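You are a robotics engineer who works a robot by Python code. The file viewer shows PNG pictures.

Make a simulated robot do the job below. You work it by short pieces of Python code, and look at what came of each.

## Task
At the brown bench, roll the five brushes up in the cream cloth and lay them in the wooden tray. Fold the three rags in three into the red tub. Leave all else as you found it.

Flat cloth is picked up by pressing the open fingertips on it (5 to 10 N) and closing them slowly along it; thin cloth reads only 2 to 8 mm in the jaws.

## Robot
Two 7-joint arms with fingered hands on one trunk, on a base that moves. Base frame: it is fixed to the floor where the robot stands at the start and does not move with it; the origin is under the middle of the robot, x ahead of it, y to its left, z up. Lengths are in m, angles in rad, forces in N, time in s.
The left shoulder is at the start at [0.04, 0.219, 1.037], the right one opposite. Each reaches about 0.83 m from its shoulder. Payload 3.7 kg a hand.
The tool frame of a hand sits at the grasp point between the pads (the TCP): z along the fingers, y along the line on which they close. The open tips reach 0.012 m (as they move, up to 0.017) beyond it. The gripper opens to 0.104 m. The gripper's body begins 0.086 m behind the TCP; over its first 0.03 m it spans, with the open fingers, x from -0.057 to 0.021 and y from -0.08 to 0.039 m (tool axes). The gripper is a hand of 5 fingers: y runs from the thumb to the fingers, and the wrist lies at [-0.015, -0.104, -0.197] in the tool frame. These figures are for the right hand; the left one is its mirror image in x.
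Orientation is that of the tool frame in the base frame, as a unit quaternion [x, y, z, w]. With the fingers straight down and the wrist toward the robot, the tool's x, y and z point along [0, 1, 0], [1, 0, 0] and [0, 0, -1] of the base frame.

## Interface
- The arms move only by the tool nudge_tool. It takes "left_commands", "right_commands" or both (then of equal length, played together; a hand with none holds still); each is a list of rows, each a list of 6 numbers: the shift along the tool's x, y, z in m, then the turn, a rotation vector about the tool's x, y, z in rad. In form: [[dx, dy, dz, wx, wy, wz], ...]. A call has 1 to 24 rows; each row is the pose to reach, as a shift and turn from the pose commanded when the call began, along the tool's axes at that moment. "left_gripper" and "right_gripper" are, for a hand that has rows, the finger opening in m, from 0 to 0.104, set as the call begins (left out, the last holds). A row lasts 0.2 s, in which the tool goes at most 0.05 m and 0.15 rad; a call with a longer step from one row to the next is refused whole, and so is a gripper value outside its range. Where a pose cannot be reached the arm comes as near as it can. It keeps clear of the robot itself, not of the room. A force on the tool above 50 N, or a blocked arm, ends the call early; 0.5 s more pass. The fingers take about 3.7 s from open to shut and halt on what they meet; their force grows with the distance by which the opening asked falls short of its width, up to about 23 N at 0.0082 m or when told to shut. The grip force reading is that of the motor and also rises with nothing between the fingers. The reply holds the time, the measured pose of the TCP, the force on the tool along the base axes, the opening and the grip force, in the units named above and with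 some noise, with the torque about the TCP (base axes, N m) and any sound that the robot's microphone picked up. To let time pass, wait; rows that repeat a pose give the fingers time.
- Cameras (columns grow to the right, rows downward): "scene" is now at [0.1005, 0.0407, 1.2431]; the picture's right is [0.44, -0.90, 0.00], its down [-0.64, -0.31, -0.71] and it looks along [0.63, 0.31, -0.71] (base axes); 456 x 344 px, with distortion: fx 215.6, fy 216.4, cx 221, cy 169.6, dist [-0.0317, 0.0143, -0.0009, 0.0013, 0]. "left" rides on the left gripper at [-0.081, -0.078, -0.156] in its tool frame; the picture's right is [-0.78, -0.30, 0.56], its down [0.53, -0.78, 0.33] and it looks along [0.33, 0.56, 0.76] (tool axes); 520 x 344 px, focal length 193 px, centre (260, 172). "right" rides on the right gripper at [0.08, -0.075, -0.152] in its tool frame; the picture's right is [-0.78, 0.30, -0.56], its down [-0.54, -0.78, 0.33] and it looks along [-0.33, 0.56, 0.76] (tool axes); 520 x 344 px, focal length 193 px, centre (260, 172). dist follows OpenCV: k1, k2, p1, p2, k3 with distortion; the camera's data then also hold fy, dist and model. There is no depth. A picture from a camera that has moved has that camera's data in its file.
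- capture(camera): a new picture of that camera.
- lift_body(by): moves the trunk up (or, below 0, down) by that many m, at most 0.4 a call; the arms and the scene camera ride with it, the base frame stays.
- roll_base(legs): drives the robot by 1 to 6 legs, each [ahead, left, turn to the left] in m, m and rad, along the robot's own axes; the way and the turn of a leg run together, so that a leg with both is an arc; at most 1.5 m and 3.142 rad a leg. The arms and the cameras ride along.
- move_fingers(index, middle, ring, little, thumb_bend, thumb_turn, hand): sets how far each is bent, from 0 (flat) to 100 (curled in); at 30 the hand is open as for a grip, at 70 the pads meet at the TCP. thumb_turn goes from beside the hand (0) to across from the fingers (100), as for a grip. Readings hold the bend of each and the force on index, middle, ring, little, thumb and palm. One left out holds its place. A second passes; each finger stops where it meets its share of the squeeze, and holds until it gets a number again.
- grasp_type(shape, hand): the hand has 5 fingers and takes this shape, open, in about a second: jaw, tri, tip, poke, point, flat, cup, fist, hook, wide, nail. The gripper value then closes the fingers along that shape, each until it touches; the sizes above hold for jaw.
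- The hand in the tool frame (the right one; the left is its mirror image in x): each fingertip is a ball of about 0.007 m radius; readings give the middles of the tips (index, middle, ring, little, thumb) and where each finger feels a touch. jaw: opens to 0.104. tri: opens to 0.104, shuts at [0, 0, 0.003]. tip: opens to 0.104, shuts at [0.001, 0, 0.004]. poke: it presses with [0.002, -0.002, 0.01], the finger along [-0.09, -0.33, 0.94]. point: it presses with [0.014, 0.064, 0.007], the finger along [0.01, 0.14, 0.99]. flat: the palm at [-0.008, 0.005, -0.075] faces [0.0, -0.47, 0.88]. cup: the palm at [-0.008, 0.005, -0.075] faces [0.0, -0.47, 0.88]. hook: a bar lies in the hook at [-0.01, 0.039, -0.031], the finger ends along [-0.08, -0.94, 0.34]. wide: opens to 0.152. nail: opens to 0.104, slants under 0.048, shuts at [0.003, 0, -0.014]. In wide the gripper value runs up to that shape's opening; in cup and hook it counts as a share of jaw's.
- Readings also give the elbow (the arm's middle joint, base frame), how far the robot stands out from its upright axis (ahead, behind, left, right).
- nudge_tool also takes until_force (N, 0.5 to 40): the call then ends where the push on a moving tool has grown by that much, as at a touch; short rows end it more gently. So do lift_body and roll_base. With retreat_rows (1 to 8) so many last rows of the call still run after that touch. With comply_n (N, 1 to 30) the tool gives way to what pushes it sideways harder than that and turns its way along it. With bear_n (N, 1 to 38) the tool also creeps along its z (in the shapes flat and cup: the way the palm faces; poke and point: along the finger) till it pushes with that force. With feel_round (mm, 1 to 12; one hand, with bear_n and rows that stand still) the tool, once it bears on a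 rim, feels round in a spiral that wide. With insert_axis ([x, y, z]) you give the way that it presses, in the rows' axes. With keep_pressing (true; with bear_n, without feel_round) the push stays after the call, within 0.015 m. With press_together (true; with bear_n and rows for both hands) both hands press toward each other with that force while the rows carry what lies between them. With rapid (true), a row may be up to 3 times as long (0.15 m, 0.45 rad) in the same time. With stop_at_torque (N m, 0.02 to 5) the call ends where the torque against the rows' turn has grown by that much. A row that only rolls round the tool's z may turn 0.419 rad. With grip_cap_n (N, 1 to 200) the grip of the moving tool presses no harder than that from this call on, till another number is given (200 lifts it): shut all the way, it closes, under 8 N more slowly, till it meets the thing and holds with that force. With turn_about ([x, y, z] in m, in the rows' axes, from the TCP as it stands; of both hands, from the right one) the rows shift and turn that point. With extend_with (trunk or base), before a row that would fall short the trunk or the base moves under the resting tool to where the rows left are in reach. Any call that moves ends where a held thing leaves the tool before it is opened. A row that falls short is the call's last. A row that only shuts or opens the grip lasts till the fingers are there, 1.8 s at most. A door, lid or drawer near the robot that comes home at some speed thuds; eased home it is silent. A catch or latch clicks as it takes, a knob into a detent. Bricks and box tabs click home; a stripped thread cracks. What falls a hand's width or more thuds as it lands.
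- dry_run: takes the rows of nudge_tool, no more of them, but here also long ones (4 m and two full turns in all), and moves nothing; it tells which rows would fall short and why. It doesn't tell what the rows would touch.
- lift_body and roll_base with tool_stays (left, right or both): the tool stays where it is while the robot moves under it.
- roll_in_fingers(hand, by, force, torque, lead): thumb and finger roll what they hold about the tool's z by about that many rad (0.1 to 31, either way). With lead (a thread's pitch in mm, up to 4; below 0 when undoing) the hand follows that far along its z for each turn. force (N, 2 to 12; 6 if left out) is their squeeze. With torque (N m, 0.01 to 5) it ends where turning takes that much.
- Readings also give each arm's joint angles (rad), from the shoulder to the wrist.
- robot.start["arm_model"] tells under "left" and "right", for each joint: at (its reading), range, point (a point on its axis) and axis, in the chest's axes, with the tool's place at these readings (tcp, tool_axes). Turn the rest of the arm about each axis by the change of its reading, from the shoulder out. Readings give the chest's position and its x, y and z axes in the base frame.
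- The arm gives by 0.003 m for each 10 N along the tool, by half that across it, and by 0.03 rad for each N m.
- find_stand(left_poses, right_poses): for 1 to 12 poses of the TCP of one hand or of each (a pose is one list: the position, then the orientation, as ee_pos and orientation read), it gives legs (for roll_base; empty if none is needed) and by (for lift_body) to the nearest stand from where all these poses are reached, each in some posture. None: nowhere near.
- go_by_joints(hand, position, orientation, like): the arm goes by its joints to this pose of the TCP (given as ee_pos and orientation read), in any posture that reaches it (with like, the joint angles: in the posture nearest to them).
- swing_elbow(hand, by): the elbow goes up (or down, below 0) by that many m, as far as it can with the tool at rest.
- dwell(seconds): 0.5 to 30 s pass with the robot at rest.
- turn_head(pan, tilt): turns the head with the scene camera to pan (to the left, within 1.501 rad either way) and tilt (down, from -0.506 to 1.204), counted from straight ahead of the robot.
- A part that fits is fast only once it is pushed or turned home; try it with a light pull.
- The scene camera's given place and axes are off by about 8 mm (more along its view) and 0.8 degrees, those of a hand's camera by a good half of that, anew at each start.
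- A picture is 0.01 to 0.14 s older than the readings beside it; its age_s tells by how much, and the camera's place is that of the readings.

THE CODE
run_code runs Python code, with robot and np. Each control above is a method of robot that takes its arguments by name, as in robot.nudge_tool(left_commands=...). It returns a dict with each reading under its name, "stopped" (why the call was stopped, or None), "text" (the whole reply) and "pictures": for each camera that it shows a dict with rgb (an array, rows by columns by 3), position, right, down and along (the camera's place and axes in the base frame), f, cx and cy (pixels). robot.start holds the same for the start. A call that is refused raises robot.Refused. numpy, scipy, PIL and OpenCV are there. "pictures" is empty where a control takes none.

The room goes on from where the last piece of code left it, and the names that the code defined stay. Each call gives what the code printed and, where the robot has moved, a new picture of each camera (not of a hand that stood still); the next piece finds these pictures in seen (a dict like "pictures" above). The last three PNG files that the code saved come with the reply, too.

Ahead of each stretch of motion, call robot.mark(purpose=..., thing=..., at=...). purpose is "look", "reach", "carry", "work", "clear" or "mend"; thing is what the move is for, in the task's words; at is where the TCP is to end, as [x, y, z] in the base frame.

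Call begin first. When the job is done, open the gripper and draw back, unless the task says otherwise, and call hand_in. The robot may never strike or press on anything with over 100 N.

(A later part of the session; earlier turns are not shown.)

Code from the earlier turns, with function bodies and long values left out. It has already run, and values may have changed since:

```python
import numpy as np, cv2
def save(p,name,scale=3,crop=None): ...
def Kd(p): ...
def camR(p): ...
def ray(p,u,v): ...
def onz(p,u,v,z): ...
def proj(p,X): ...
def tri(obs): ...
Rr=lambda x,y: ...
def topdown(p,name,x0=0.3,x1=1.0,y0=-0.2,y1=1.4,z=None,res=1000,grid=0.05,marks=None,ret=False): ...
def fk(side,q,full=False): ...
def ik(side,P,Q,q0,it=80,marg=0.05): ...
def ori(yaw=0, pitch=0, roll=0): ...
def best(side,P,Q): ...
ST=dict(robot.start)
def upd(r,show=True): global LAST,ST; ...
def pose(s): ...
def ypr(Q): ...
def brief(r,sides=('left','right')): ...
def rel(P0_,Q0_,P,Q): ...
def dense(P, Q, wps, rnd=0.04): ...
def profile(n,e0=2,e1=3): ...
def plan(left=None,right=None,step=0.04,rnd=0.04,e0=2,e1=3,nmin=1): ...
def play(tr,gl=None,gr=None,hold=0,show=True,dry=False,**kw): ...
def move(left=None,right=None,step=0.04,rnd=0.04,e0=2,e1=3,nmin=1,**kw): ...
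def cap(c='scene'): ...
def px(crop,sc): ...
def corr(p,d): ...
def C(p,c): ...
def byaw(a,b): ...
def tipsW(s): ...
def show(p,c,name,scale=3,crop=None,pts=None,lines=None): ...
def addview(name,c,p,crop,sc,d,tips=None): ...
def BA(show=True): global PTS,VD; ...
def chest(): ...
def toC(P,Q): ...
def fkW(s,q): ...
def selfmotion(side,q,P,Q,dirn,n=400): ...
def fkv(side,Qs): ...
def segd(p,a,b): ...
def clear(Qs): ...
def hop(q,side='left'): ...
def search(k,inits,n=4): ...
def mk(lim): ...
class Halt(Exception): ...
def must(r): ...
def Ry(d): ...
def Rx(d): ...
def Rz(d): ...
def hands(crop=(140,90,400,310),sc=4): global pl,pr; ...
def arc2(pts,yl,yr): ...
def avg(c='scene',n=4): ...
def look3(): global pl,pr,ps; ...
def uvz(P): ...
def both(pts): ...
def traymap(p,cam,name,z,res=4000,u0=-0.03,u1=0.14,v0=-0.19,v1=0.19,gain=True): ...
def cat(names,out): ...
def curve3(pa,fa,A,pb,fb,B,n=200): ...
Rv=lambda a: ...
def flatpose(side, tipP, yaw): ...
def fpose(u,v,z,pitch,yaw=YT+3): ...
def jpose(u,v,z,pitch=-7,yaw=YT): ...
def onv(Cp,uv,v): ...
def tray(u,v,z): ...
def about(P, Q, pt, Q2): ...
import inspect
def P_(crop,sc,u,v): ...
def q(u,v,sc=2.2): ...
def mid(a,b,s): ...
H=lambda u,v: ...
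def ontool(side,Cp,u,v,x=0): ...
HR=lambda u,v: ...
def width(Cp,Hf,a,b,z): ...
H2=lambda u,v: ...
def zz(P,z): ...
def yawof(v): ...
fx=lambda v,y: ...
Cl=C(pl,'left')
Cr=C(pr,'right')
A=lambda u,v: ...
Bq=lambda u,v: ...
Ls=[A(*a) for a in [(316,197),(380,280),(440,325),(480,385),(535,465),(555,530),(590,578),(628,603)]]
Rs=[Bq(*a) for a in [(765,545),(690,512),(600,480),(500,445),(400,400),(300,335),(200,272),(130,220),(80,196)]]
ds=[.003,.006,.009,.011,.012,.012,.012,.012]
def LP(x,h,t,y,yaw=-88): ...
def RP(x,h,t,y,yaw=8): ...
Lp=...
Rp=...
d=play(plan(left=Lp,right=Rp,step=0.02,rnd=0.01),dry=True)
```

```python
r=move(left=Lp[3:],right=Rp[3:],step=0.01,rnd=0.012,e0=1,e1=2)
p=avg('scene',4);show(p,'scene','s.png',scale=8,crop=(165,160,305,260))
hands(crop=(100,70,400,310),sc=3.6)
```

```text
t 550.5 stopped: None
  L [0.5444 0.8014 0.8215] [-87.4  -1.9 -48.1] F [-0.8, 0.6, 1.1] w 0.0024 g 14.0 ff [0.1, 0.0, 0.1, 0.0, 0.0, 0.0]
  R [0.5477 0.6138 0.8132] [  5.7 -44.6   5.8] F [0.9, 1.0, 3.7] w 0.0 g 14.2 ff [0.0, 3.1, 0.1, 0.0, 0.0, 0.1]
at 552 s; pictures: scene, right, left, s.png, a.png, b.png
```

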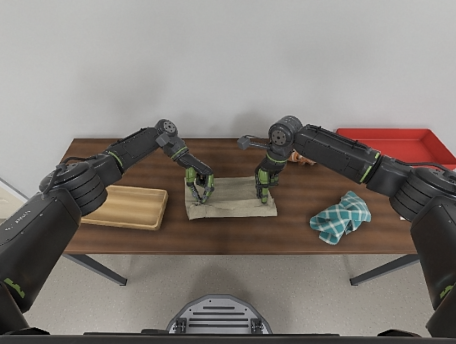

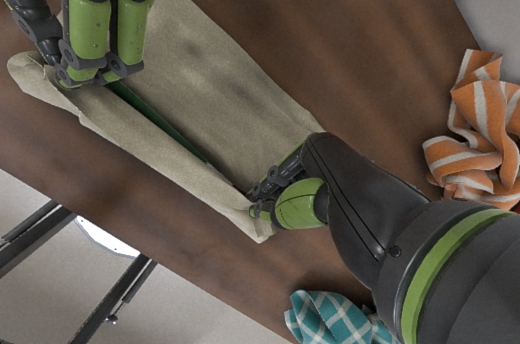

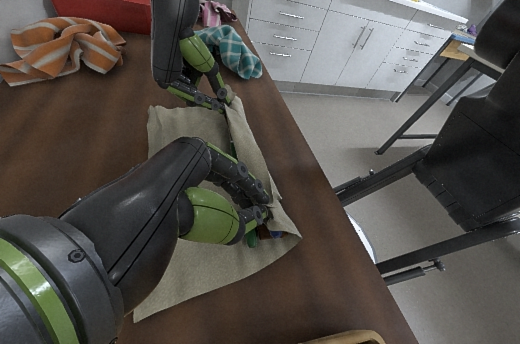

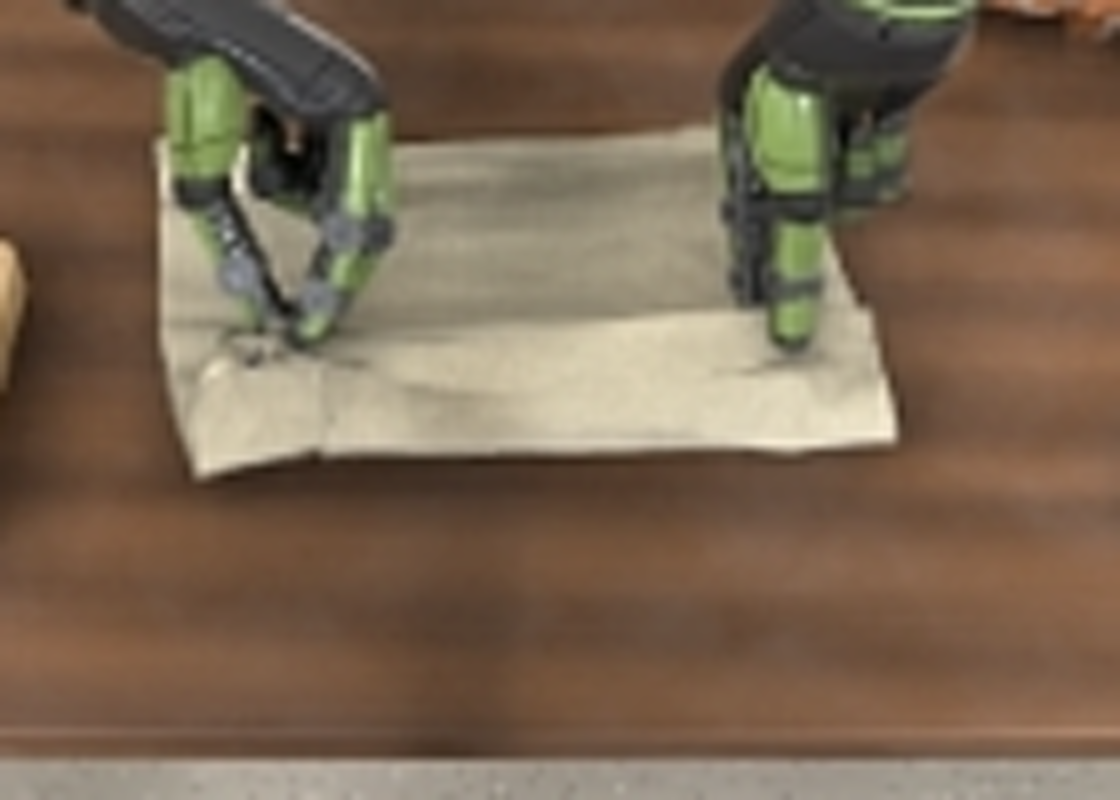

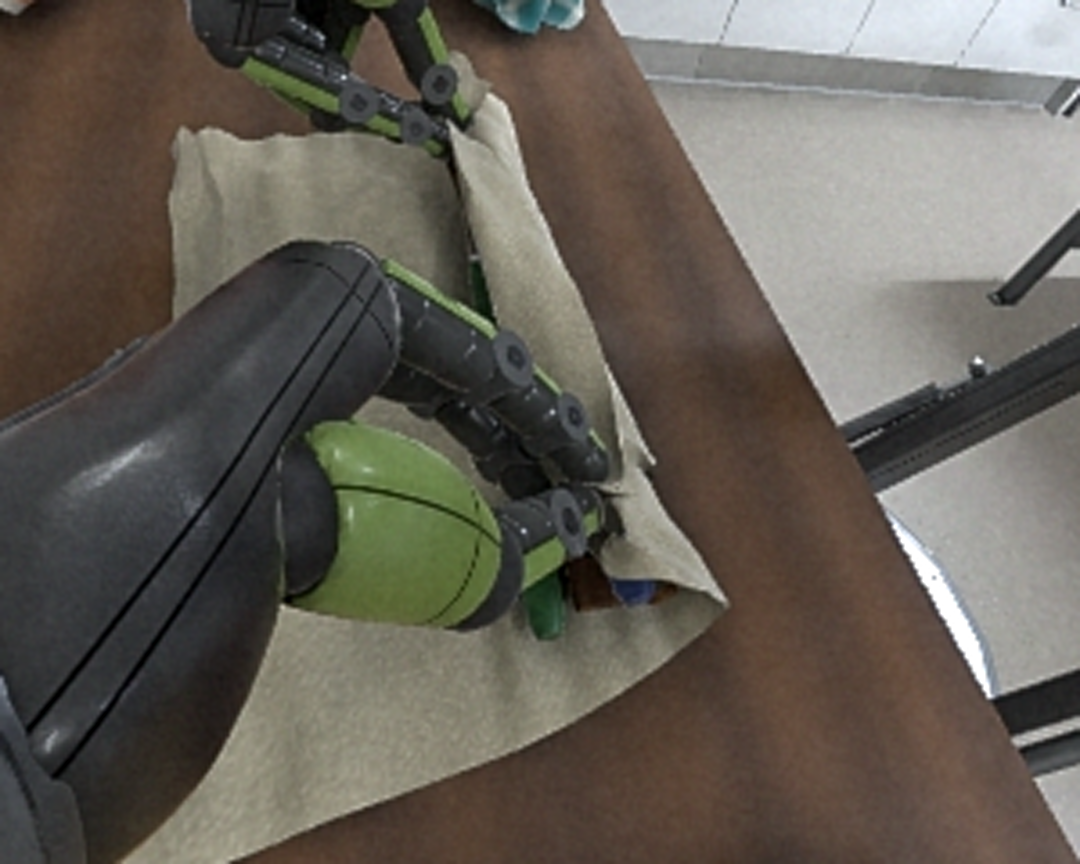

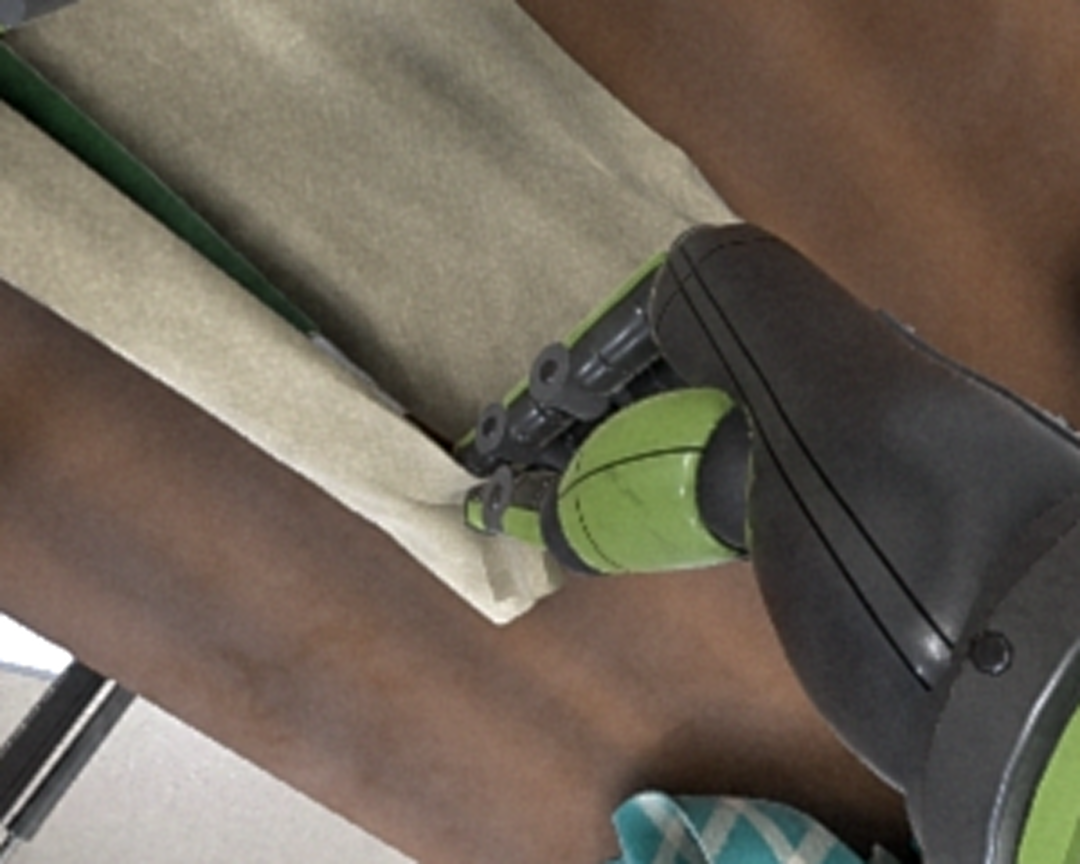

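```python
r=move(left=[LP(0.549,37,48,0.802),LP(0.557,31,50,0.802)],right=[RP(0.550,33,45,0.613),RP(0.559,28,45,0.613)],step=0.004,rnd=0.004,e0=1,e1=1)
p=avg('scene',4);show(p,'scene','s.png',scale=8,crop=(165,160,305,260))
hands(crop=(100,70,400,310),sc=3.6)
```

```text
t 553.3 stopped: None
  L [0.561  0.801  0.8147] [-86.8  -2.2 -49.9] F [-0.8, 0.3, 0.6] w 0.0004 g 14.9 ff [0.0, 0.1, 0.0, 0.0, 0.0, 0.1]
  R [0.5609 0.6132 0.8079] [  5.6 -44.8   5.4] F [-0.2, 1.8, 0.3] w 0.0 g 6.8 ff [0.1, 0.1, 0.0, 0.0, 0.0, 0.0]
at 553 s; pictures: scene, right, left, s.png, a.png, b.png
```

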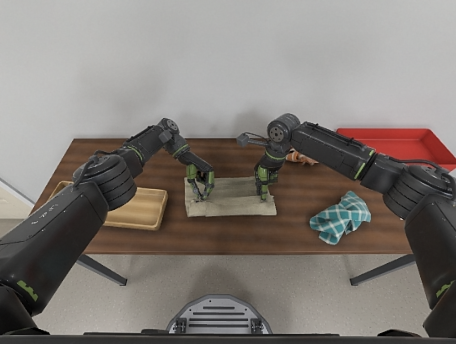

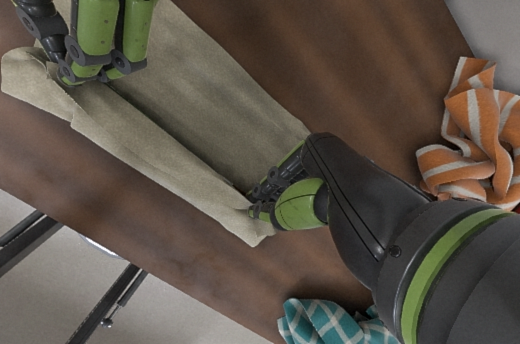

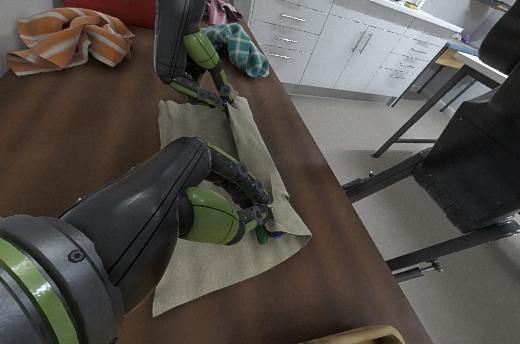

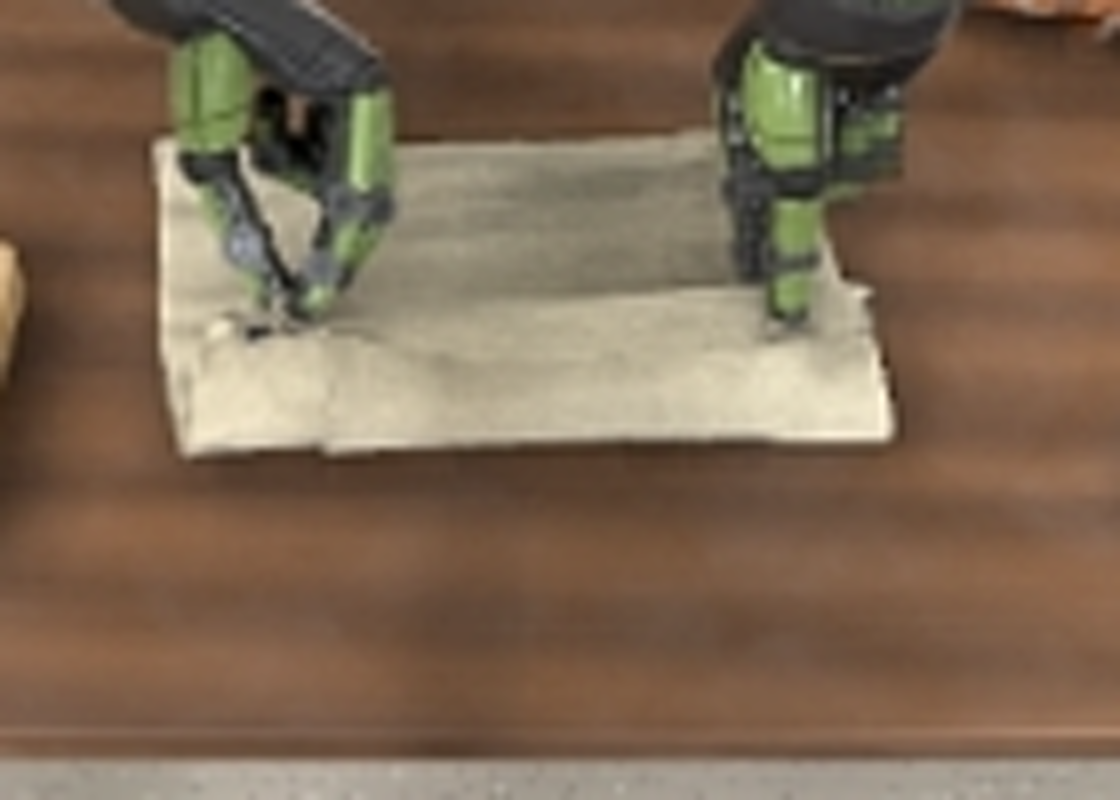

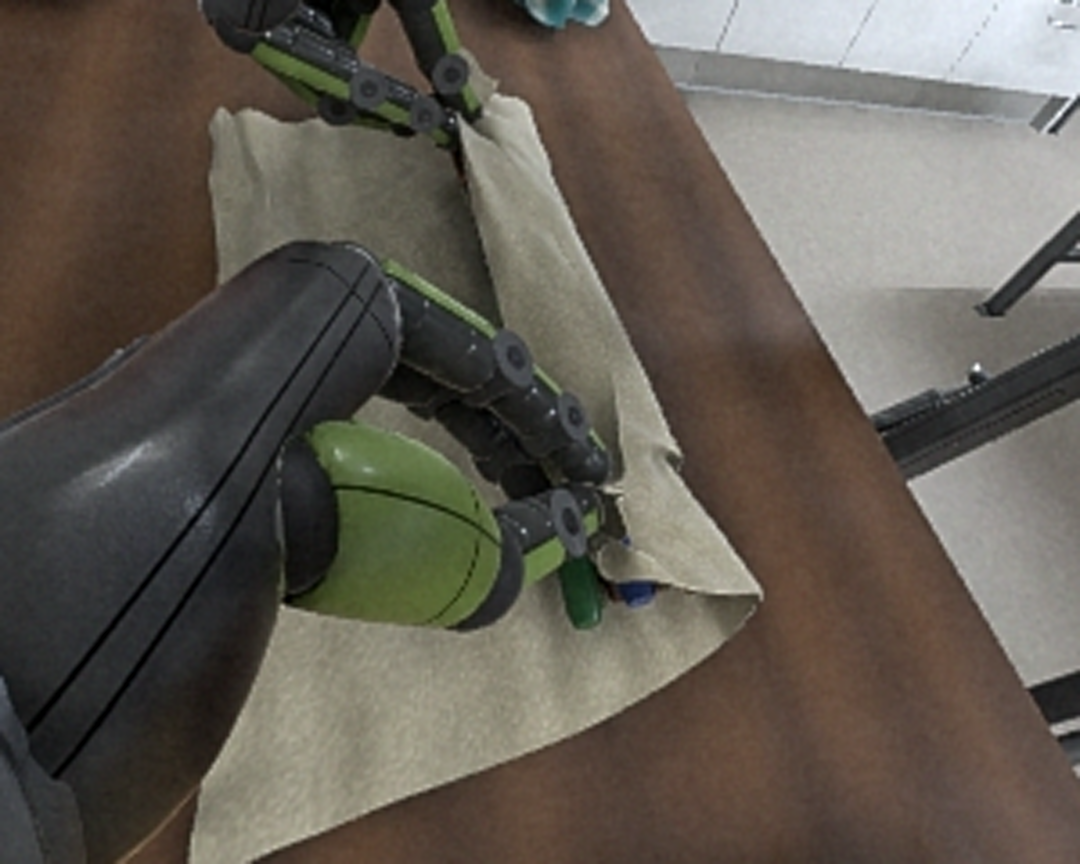

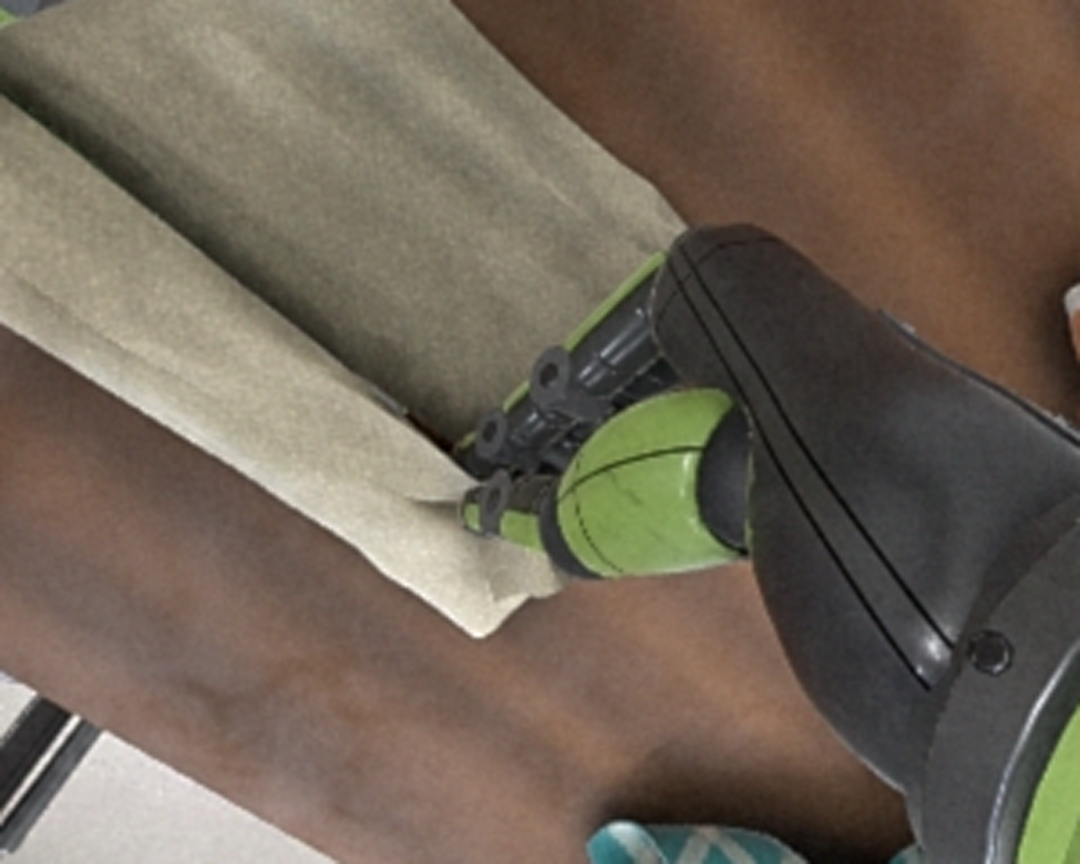

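```python
r=move(left=[LP(0.556,19,50,0.803)],right=[RP(0.561,17,45,0.612)],step=0.004,e0=1,e1=1)
ds=[0.002,0.005,0.008,0.010]
r=upd(robot.nudge_tool(left_commands=[[0,-d,0,0,0,0] for d in ds],right_commands=[[0,-d,0,0,0,0] for d in ds],left_gripper=0.024,right_gripper=0.024))
Pl,Ql=pose('left');Pr,Qr=pose('right')
robot.mark(purpose='reach',thing='cream cloth',at=[0.63,0.83,0.80])
r=move(left=[(Pl-Ql[:,2]*0.03,Ql),(np.array([0.628,0.835,0.845]),Ry(10)@ori(-85))],right=[(Pr-Qr[:,2]*0.03,Qr),(np.array([0.645,0.615,0.85]),Ry(10)@ori(45))],step=0.015,rnd=0.015,e0=1,e1=2)
p=avg('scene',4);show(p,'scene','s.png',scale=8,crop=(165,160,305,260))
hands(crop=(100,70,460,344),sc=3.0)
```

```text
t 555.1 stopped: None
  L [0.5581 0.8037 0.8037] [-86.6  -2.5 -49.9] F [-0.4, 0.1, 1.0] w 0.0004 g 15.1 ff [0.0, 0.0, 0.0, 0.0, 0.1, 0.0]
  R [0.5639 0.612  0.799 ] [  5.7 -45.    5.4] F [0.5, 1.8, 1.4] w 0.0 g 6.5 ff [0.2, 0.0, 0.1, 0.0, 0.1, 0.1]
t 557.7 stopped: None
  L [0.5575 0.8141 0.8041] [-86.6  -2.5 -49.9] F [-0.8, 1.5, 0.6] w 0.026 g 0.0 ff [0.0, 0.0, 0.1, 0.0, 0.0, 0.0]
  R [0.5576 0.6101 0.808 ] [  5.5 -44.4   5.7] F [-0.4, 0.1, 4.5] w 0.024 g 0.1 ff [0.1, 2.1, 0.0, 0.0, 0.0, 0.0]
t 558.7 stopped: None
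  L [0.5608 0.8138 0.808 ] [-86.7  -2.6 -49.9] F [-0.8, 1.5, 0.7] w 0.026 g 0.0 ff [0.0, 0.0, 0.1, 0.0, 0.0, 0.1]
  R [0.567  0.6102 0.8164] [  5.6 -44.7   5.8] F [0.4, 0.7, -0.1] w 0.0246 g 0.0 ff [0.0, 0.0, 0.0, 0.0, 0.1, 0.0]
at 559 s; pictures: scene, right, left, s.png, a.png, b.png
```

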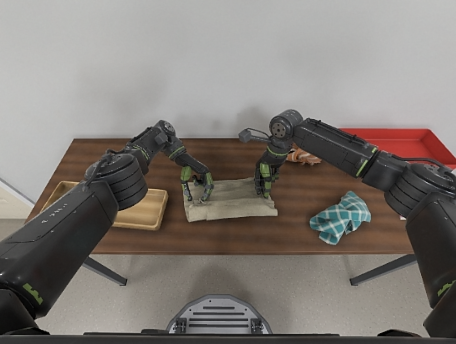

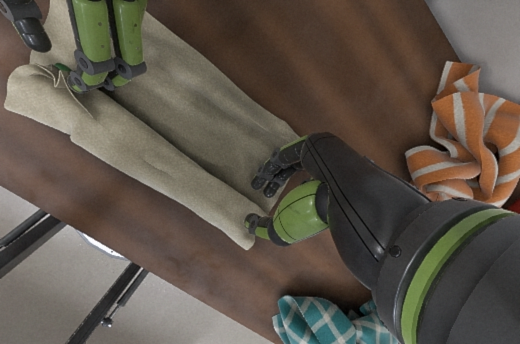

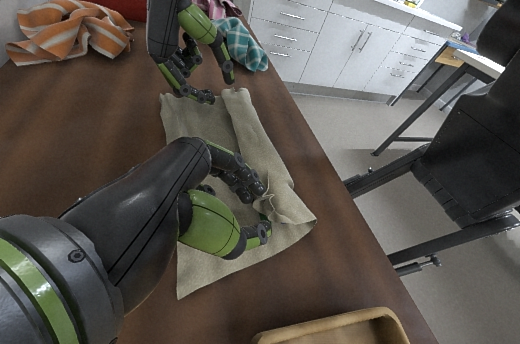

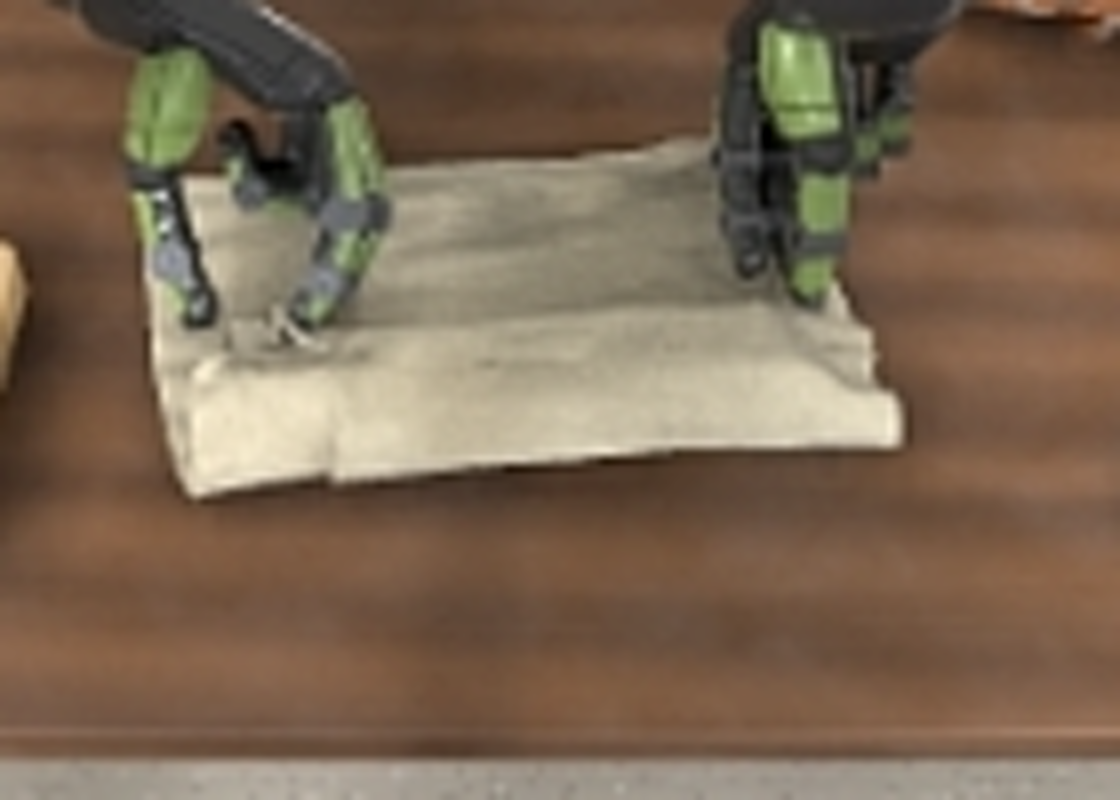

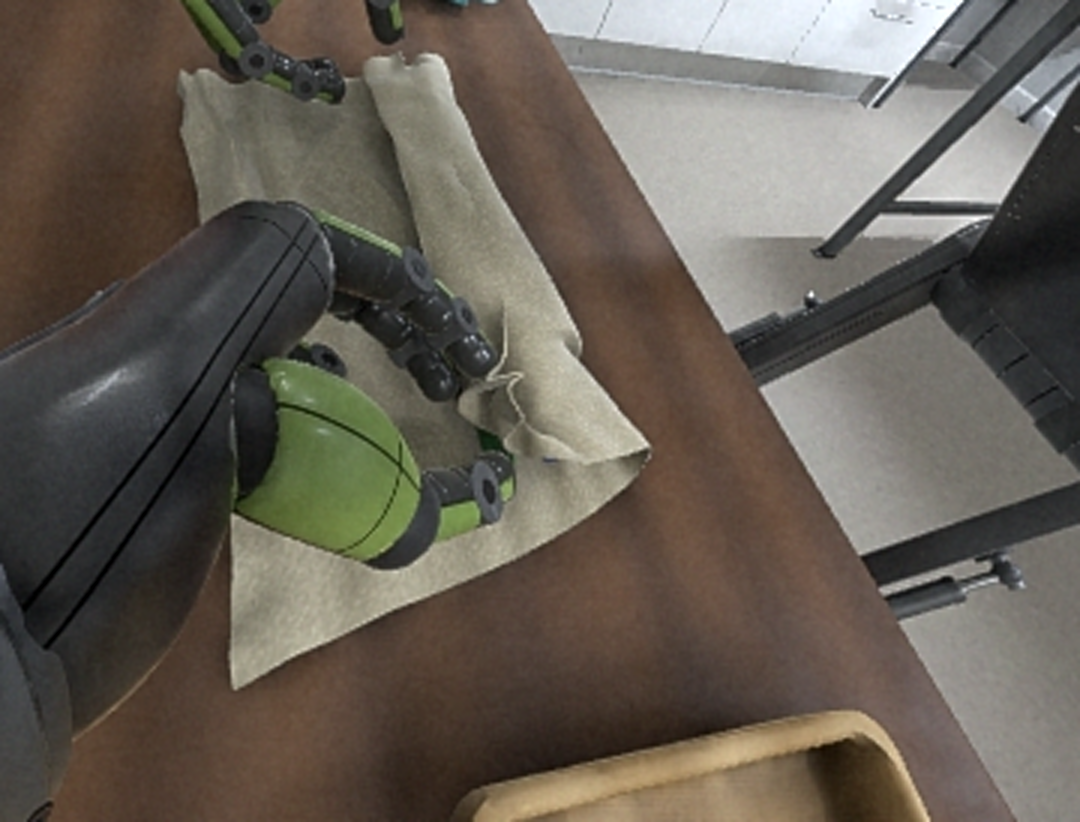

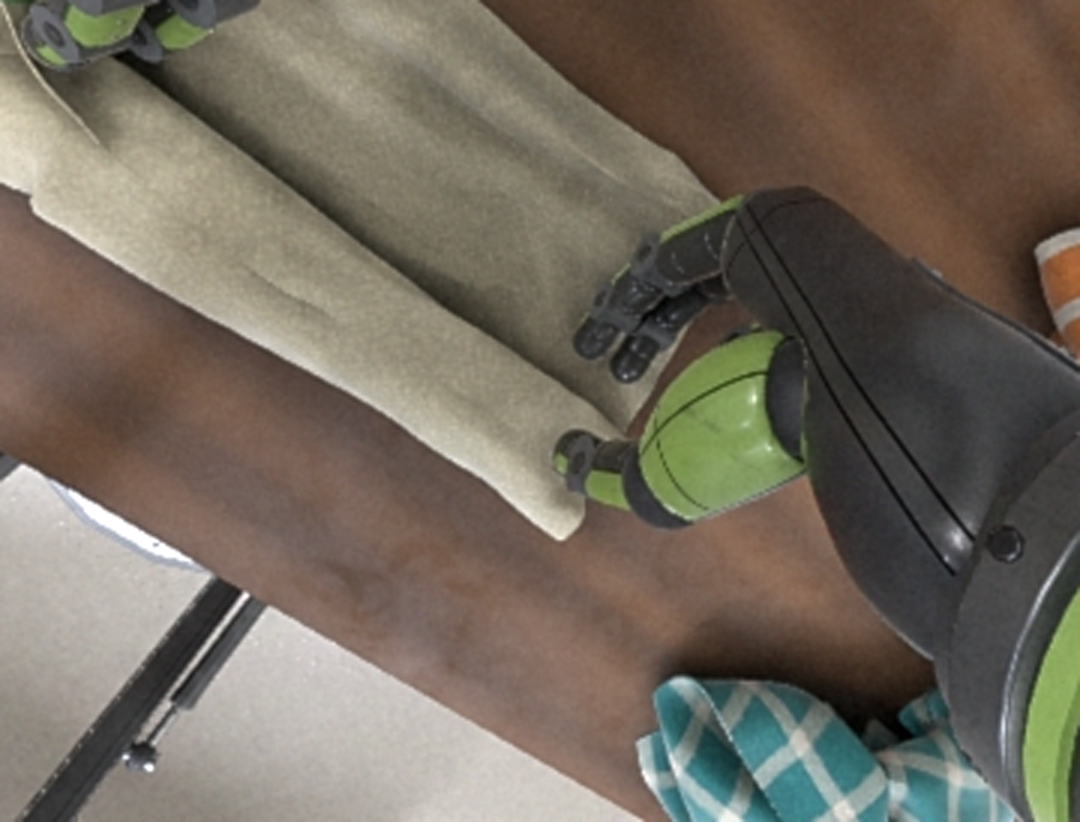

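```python
print(ST['text'][:900])
print(ST['left_joint angles'],ST['right_joint angles'])
```

```text
time_s: 558.7
left_ee_pos: [0.5608, 0.8138, 0.808]
left_orientation: [0.907, 0.017, -0.422, -0.008]
left_wrist_force: [-0.8, 1.5, 0.7]
left_ft_torque: [-0.09, -0.21, 0.22]
left_width: 0.026
left_grasp_force: 0.0
left_shape: tri
left_bend: [60.0, 61.0, 95.0, 96.0, 60.0, 100.0]
left_finger forces: [0.0, 0.0, 0.1, 0.0, 0.0, 0.1]
left_fingertips: [[-0.0081, 0.02, 0.0038], [0.0088, 0.0195, 0.0043], [0.0247, -0.0062, -0.056], [0.0361, -0.008, -0.0619], [0.0006, -0.0199, 0.0027]]
left_joint angles: [1.138, -0.037, -1.374, 0.08, 2.094, -1.827, -1.164]
left_elbow: [0.45, 0.9351, 1.0509]
left hand out of reach, approached as far as the arm can: row 1 (row 1: the arm is stretched; short by 0.008 m and 0.0 rad)
right_ee_pos: [0.567, 0.6102, 0.8164]
right_orientation: [0.606, 0.697, -0.25, -0.29]
right_wrist_force: [0.4, 0.7, -0.1]
right_ft_torque: [-0.09, 0.06, 0.03]
right_width: 0.0246
right_grasp_
[1.138, -0.037, -1.374, 0.08, 2.094, -1.827, -1.164] [1.115, 0.529, -1.328, 1.367, 1.349, -1.531, 0.686]
at 559 s; pictures: none, as the robot has not moved
```

```python
Pl,Ql=pose('left');Pr,Qr=pose('right')
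Lw=[(Pl+[0.004,0,0.012],Ry(42)@ori(-88)),(np.array([0.58,0.822,0.845]),Ry(22)@ori(-86)),(np.array([0.617,0.835,0.83]),ori(-84))]
Rw=[(Pr+[0.012,0,0.014],Qr),(np.array([0.61,0.612,0.855]),Ry(20)@ori(40)),(np.array([0.640,0.625,0.83]),ori(95))]
tr=plan(left=Lw,right=Rw,step=0.02,rnd=0.015,e0=1,e1=2)
d=play(tr,dry=True)
if 'every row' in d['text']:
    r=play(tr)
    p=avg('scene',4);Cs=C(p,'scene');topdown(Cs,'t.png',0.42,0.75,0.5,0.95,z=0.783,res=2600)
    hands(crop=(100,70,400,344),sc=3.4)
```

```text
30 rows; dry: every row is in reach
left fingertips at the last pose, as now bent (base frame): [[0.61, 0.814, 0.826], [0.627, 0.816, 0.826], [0.64, 0.845, 0.886], [0.651, 0.847, 0.892], [0.614, 0.855, 0.827]]
right fingertips at the last pose, as now bent (base frame): [[0.629, 0.644, 0.826], [0.647, 0.646, 0.826], [0.665, 0.621, 0.885], [0.676, 0.621, 0.892], [0.642, 0.606, 0.827]]
t 566.3 stopped: None
  L [0.6156 0.8353 0.8299] [-84.   -0.   -0.2] F [0.1, 0.4, 0.4] w 0.026 g 0.1 ff [0.1, 0.0, 0.0, 0.0, 0.0, 0.0]
  R [0.6405 0.6256 0.8295] [95.  -0.3  0.2] F [0.4, -0.3, 1.0] w 0.0246 g 0.0 ff [0.0, 0.0, 0.1, 0.1, 0.0, 0.0]
at 566 s; pictures: scene, right, left, t.png, a.png, b.png
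```

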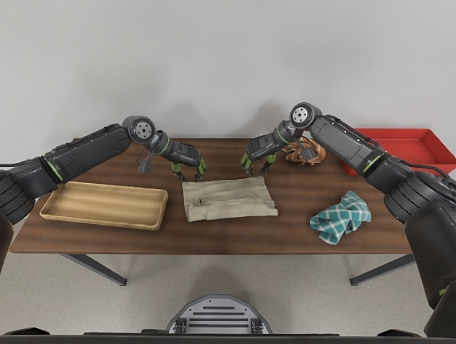

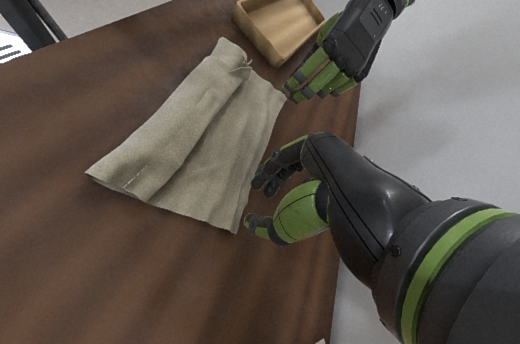

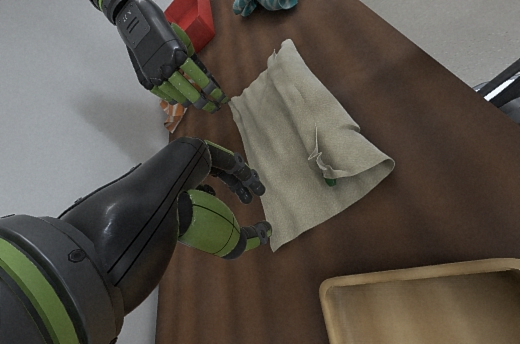

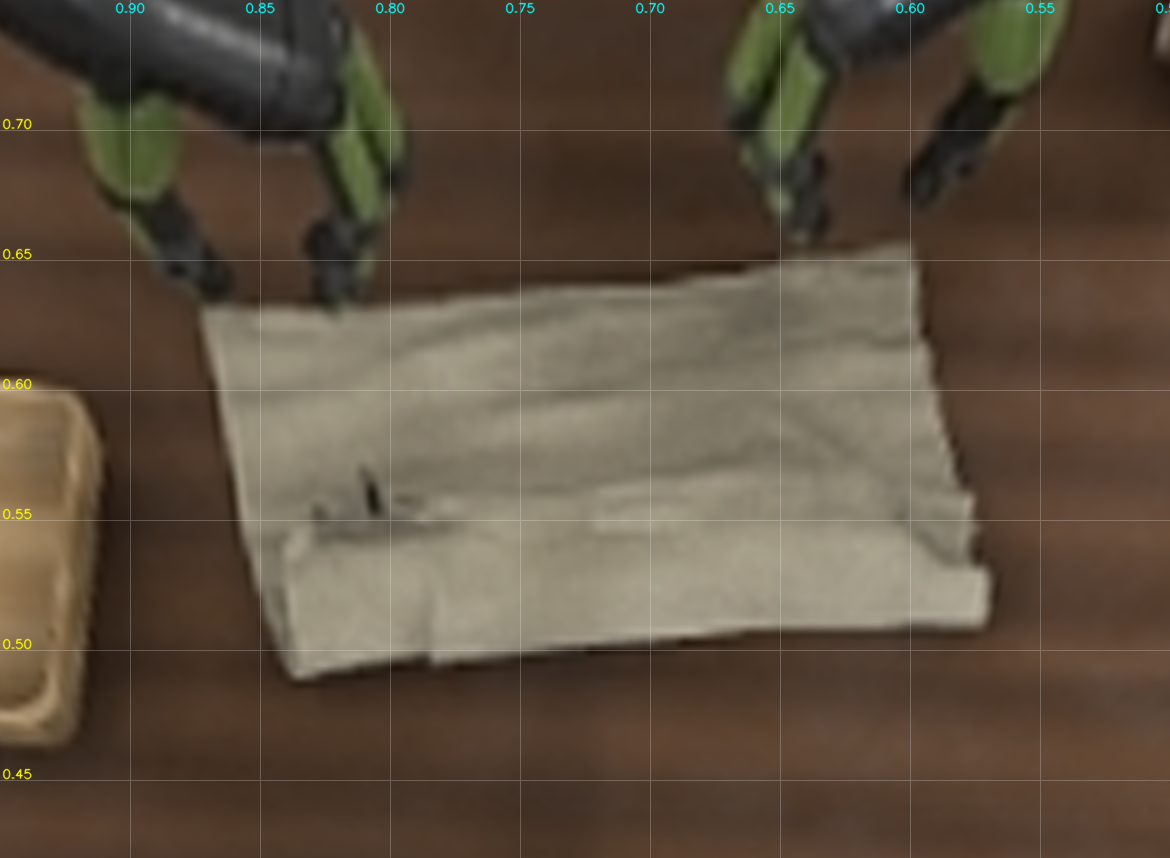

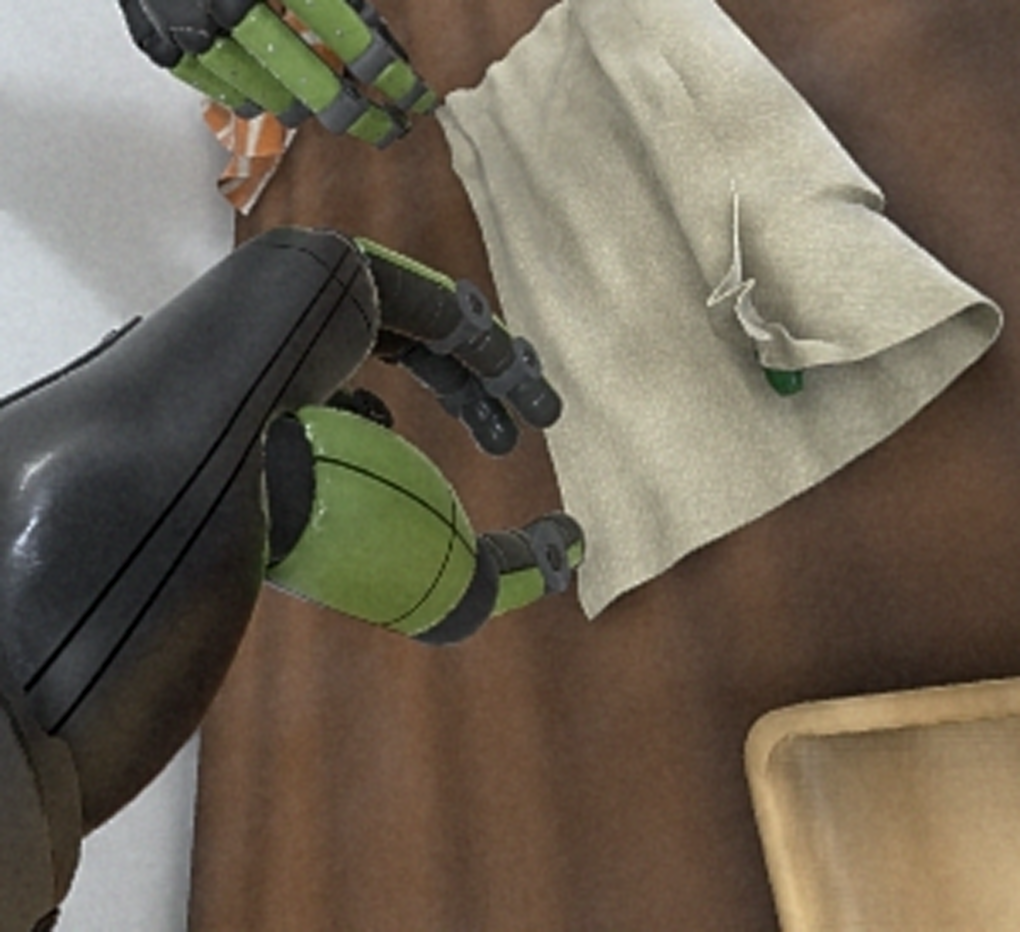

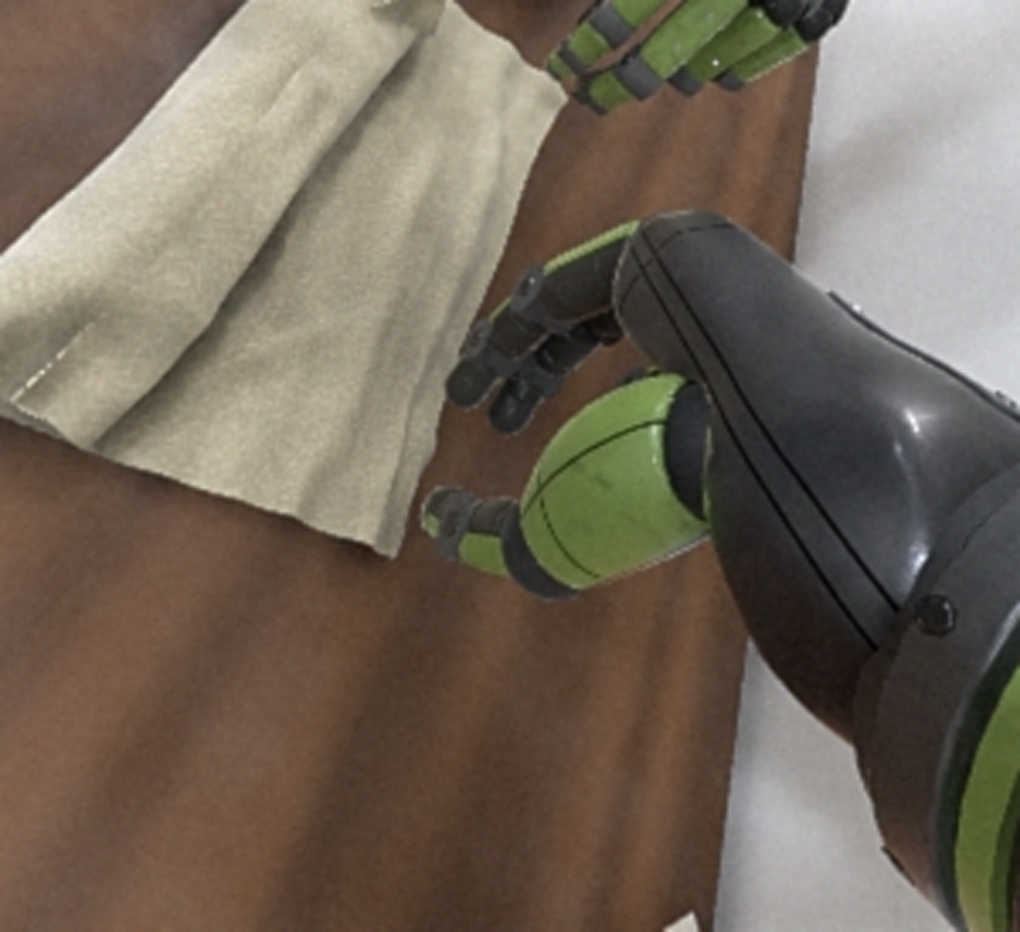

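```python
pl=avg('left',3);Cl=C(pl,'left');pr=avg('right',3);Cr=C(pr,'right')
A=lambda u,v:(100+u/3.4-.5,70+v/3.4-.5); Bq=lambda u,v:(120+u/3.4-.5,70+v/3.4-.5)
print('L corner',onz(Cl,*A(590,618),0.783),'hem',onz(Cl,*A(548,440),0.783),'side',onz(Cl,*A(690,552),0.783))
print('green end',onz(Cl,*A(787,385),0.789),'near fold',onz(Cl,*A(1000,322),0.792),onz(Cl,*A(880,205),0.795))
print('R corner',onz(Cr,*Bq(397,556),0.779),'hem',onz(Cr,*Bq(440,420),0.779),'side',onz(Cr,*Bq(298,517),0.780))
print('inner fold',tri([(Cr,*Bq(88,447)),(Cs,*proj(Cs,np.array([0.552,0.579,0.79])))]) if False else onz(Cr,*Bq(88,447),0.785))
show(pr,'right','b.png',scale=6,crop=(70,20,300,245))
```

```text
L corner [0.6323 0.869  0.783 ] hem [0.6321 0.805  0.783 ] side [0.5927 0.8605 0.783 ]
green end [0.5451 0.8265 0.789 ] near fold [0.4906 0.8359 0.792 ] [0.4989 0.7899 0.795 ]
R corner [0.6518 0.6026 0.779 ] hem [0.6436 0.6557 0.779 ] side [0.6148 0.5955 0.78  ]
inner fold [0.5532 0.5795 0.785 ]
at 566 s; pictures: b.png
```

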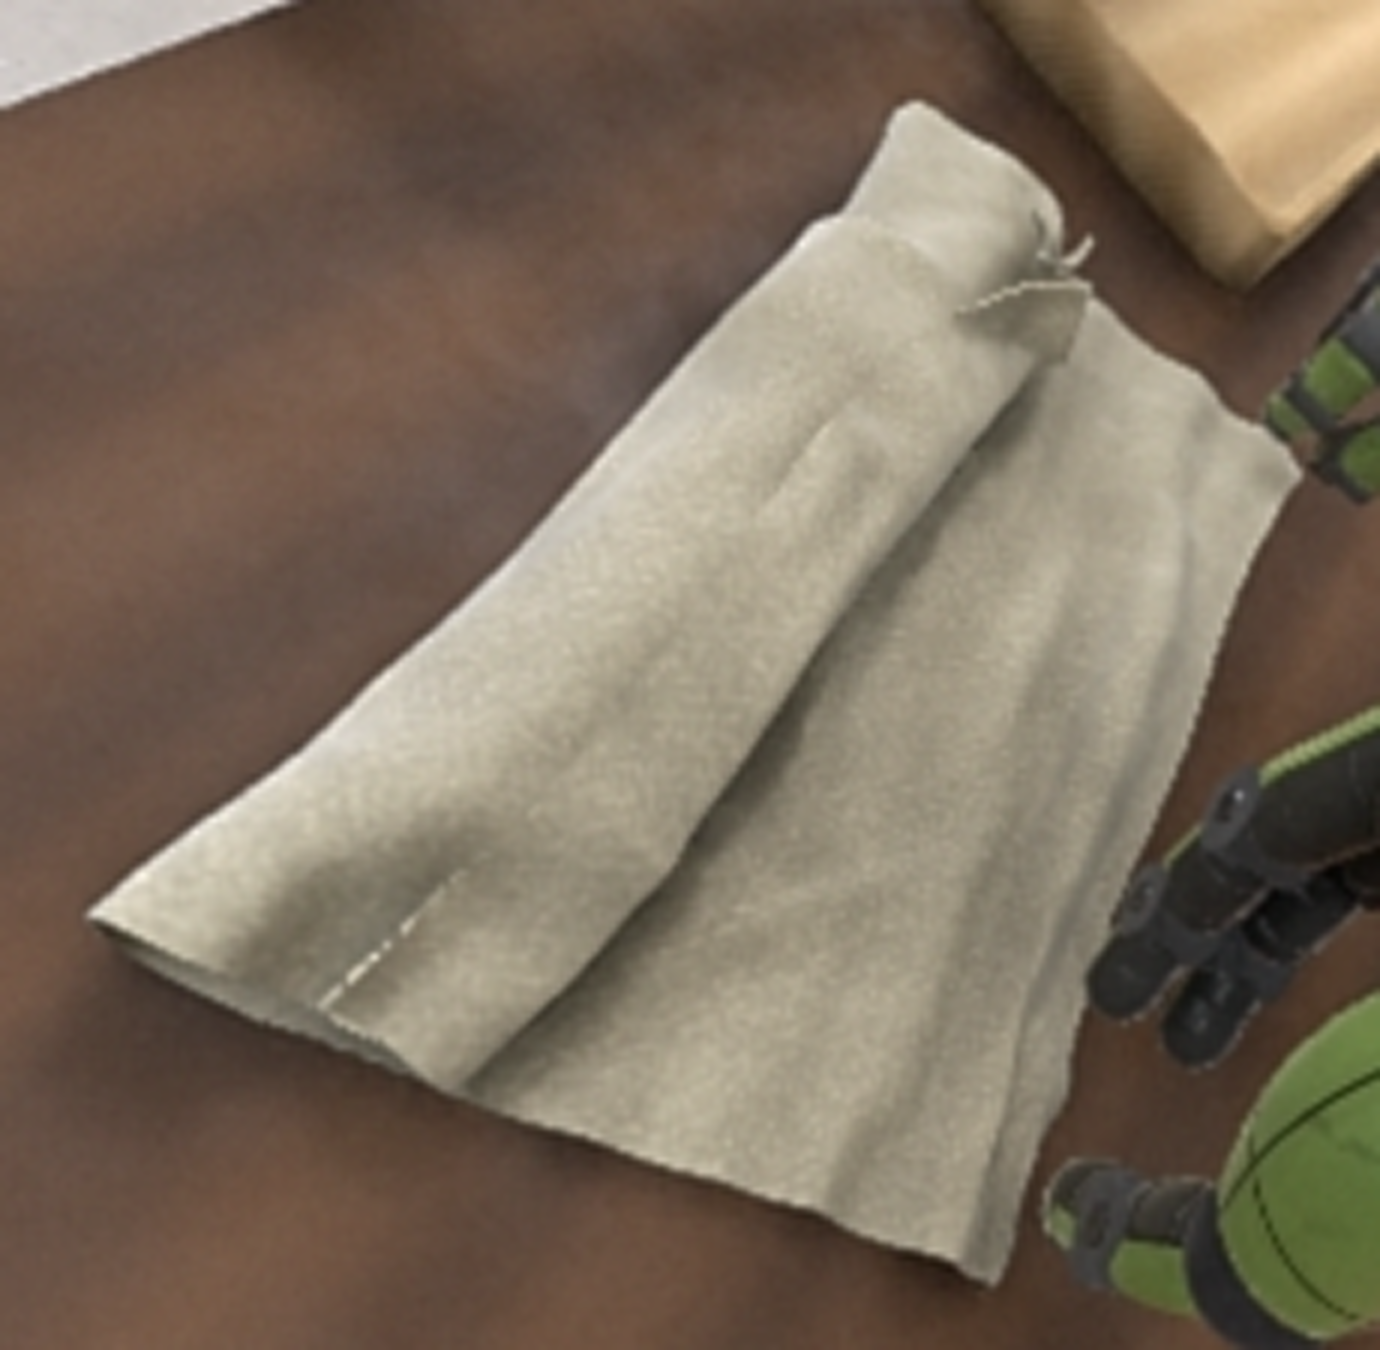

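```python
r=move(left=[(np.array([0.6185,0.840,0.797]),ori(-87))],right=[(np.array([0.6345,0.625,0.794]),ori(96))],step=0.01,e0=1,e1=2)
r=upd(robot.nudge_tool(left_commands=[[0]*6]*6,right_commands=[[0]*6]*6,bear_n=6))
ds=[.003,.006,.009,.0115,.013,.013,.013,.013]
rows=[[0,d,0,0,0,0] for d in ds]
r=upd(robot.nudge_tool(left_commands=rows,right_commands=rows,left_gripper=0.0,right_gripper=0.0,bear_n=6,grip_cap_n=15))
hands()
```

```text
t 567.8 stopped: None
  L [0.6186 0.8398 0.7972] [-86.8   0.1  -0.1] F [0.1, 0.3, 0.6] w 0.026 g 0.0 ff [0.0, 0.1, 0.1, 0.1, 0.0, 0.0]
  R [0.6346 0.6253 0.7944] [95.8  0.3 -0.2] F [0.5, -0.1, 0.8] w 0.0246 g 0.1 ff [0.0, 0.0, 0.0, 0.0, 0.0, 0.0]
t 569.5 stopped: None
  L [0.6191 0.8389 0.7921] [-87.3   0.5  -0. ] F [-0.7, 0.2, 6.7] w 0.0212 g 1.1 ff [0.0, 0.0, 0.0, 0.0, 0.1, 0.0]
  R [0.6338 0.6259 0.7918] [96.   0.4 -0.3] F [0.1, 0.1, 4.7] w 0.0238 g 0.0 ff [0.1, 0.0, 0.1, 0.0, 0.0, 0.0]
t 571.7 stopped: None
  L [0.6207 0.8265 0.7912] [-87.1   0.2   0.1] F [0.3, 1.7, 7.7] w 0.0052 g 15.1 ff [0.0, 0.0, 0.1, 0.0, 0.1, 0.0]
  R [0.6335 0.6381 0.7921] [95.8  0.2 -0.2] F [0.6, -1.0, 4.1] w 0.0 g 15.1 ff [0.1, 0.0, 0.1, 0.0, 0.2, 0.1]
at 572 s; pictures: scene, right, left, a.png, b.png
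```

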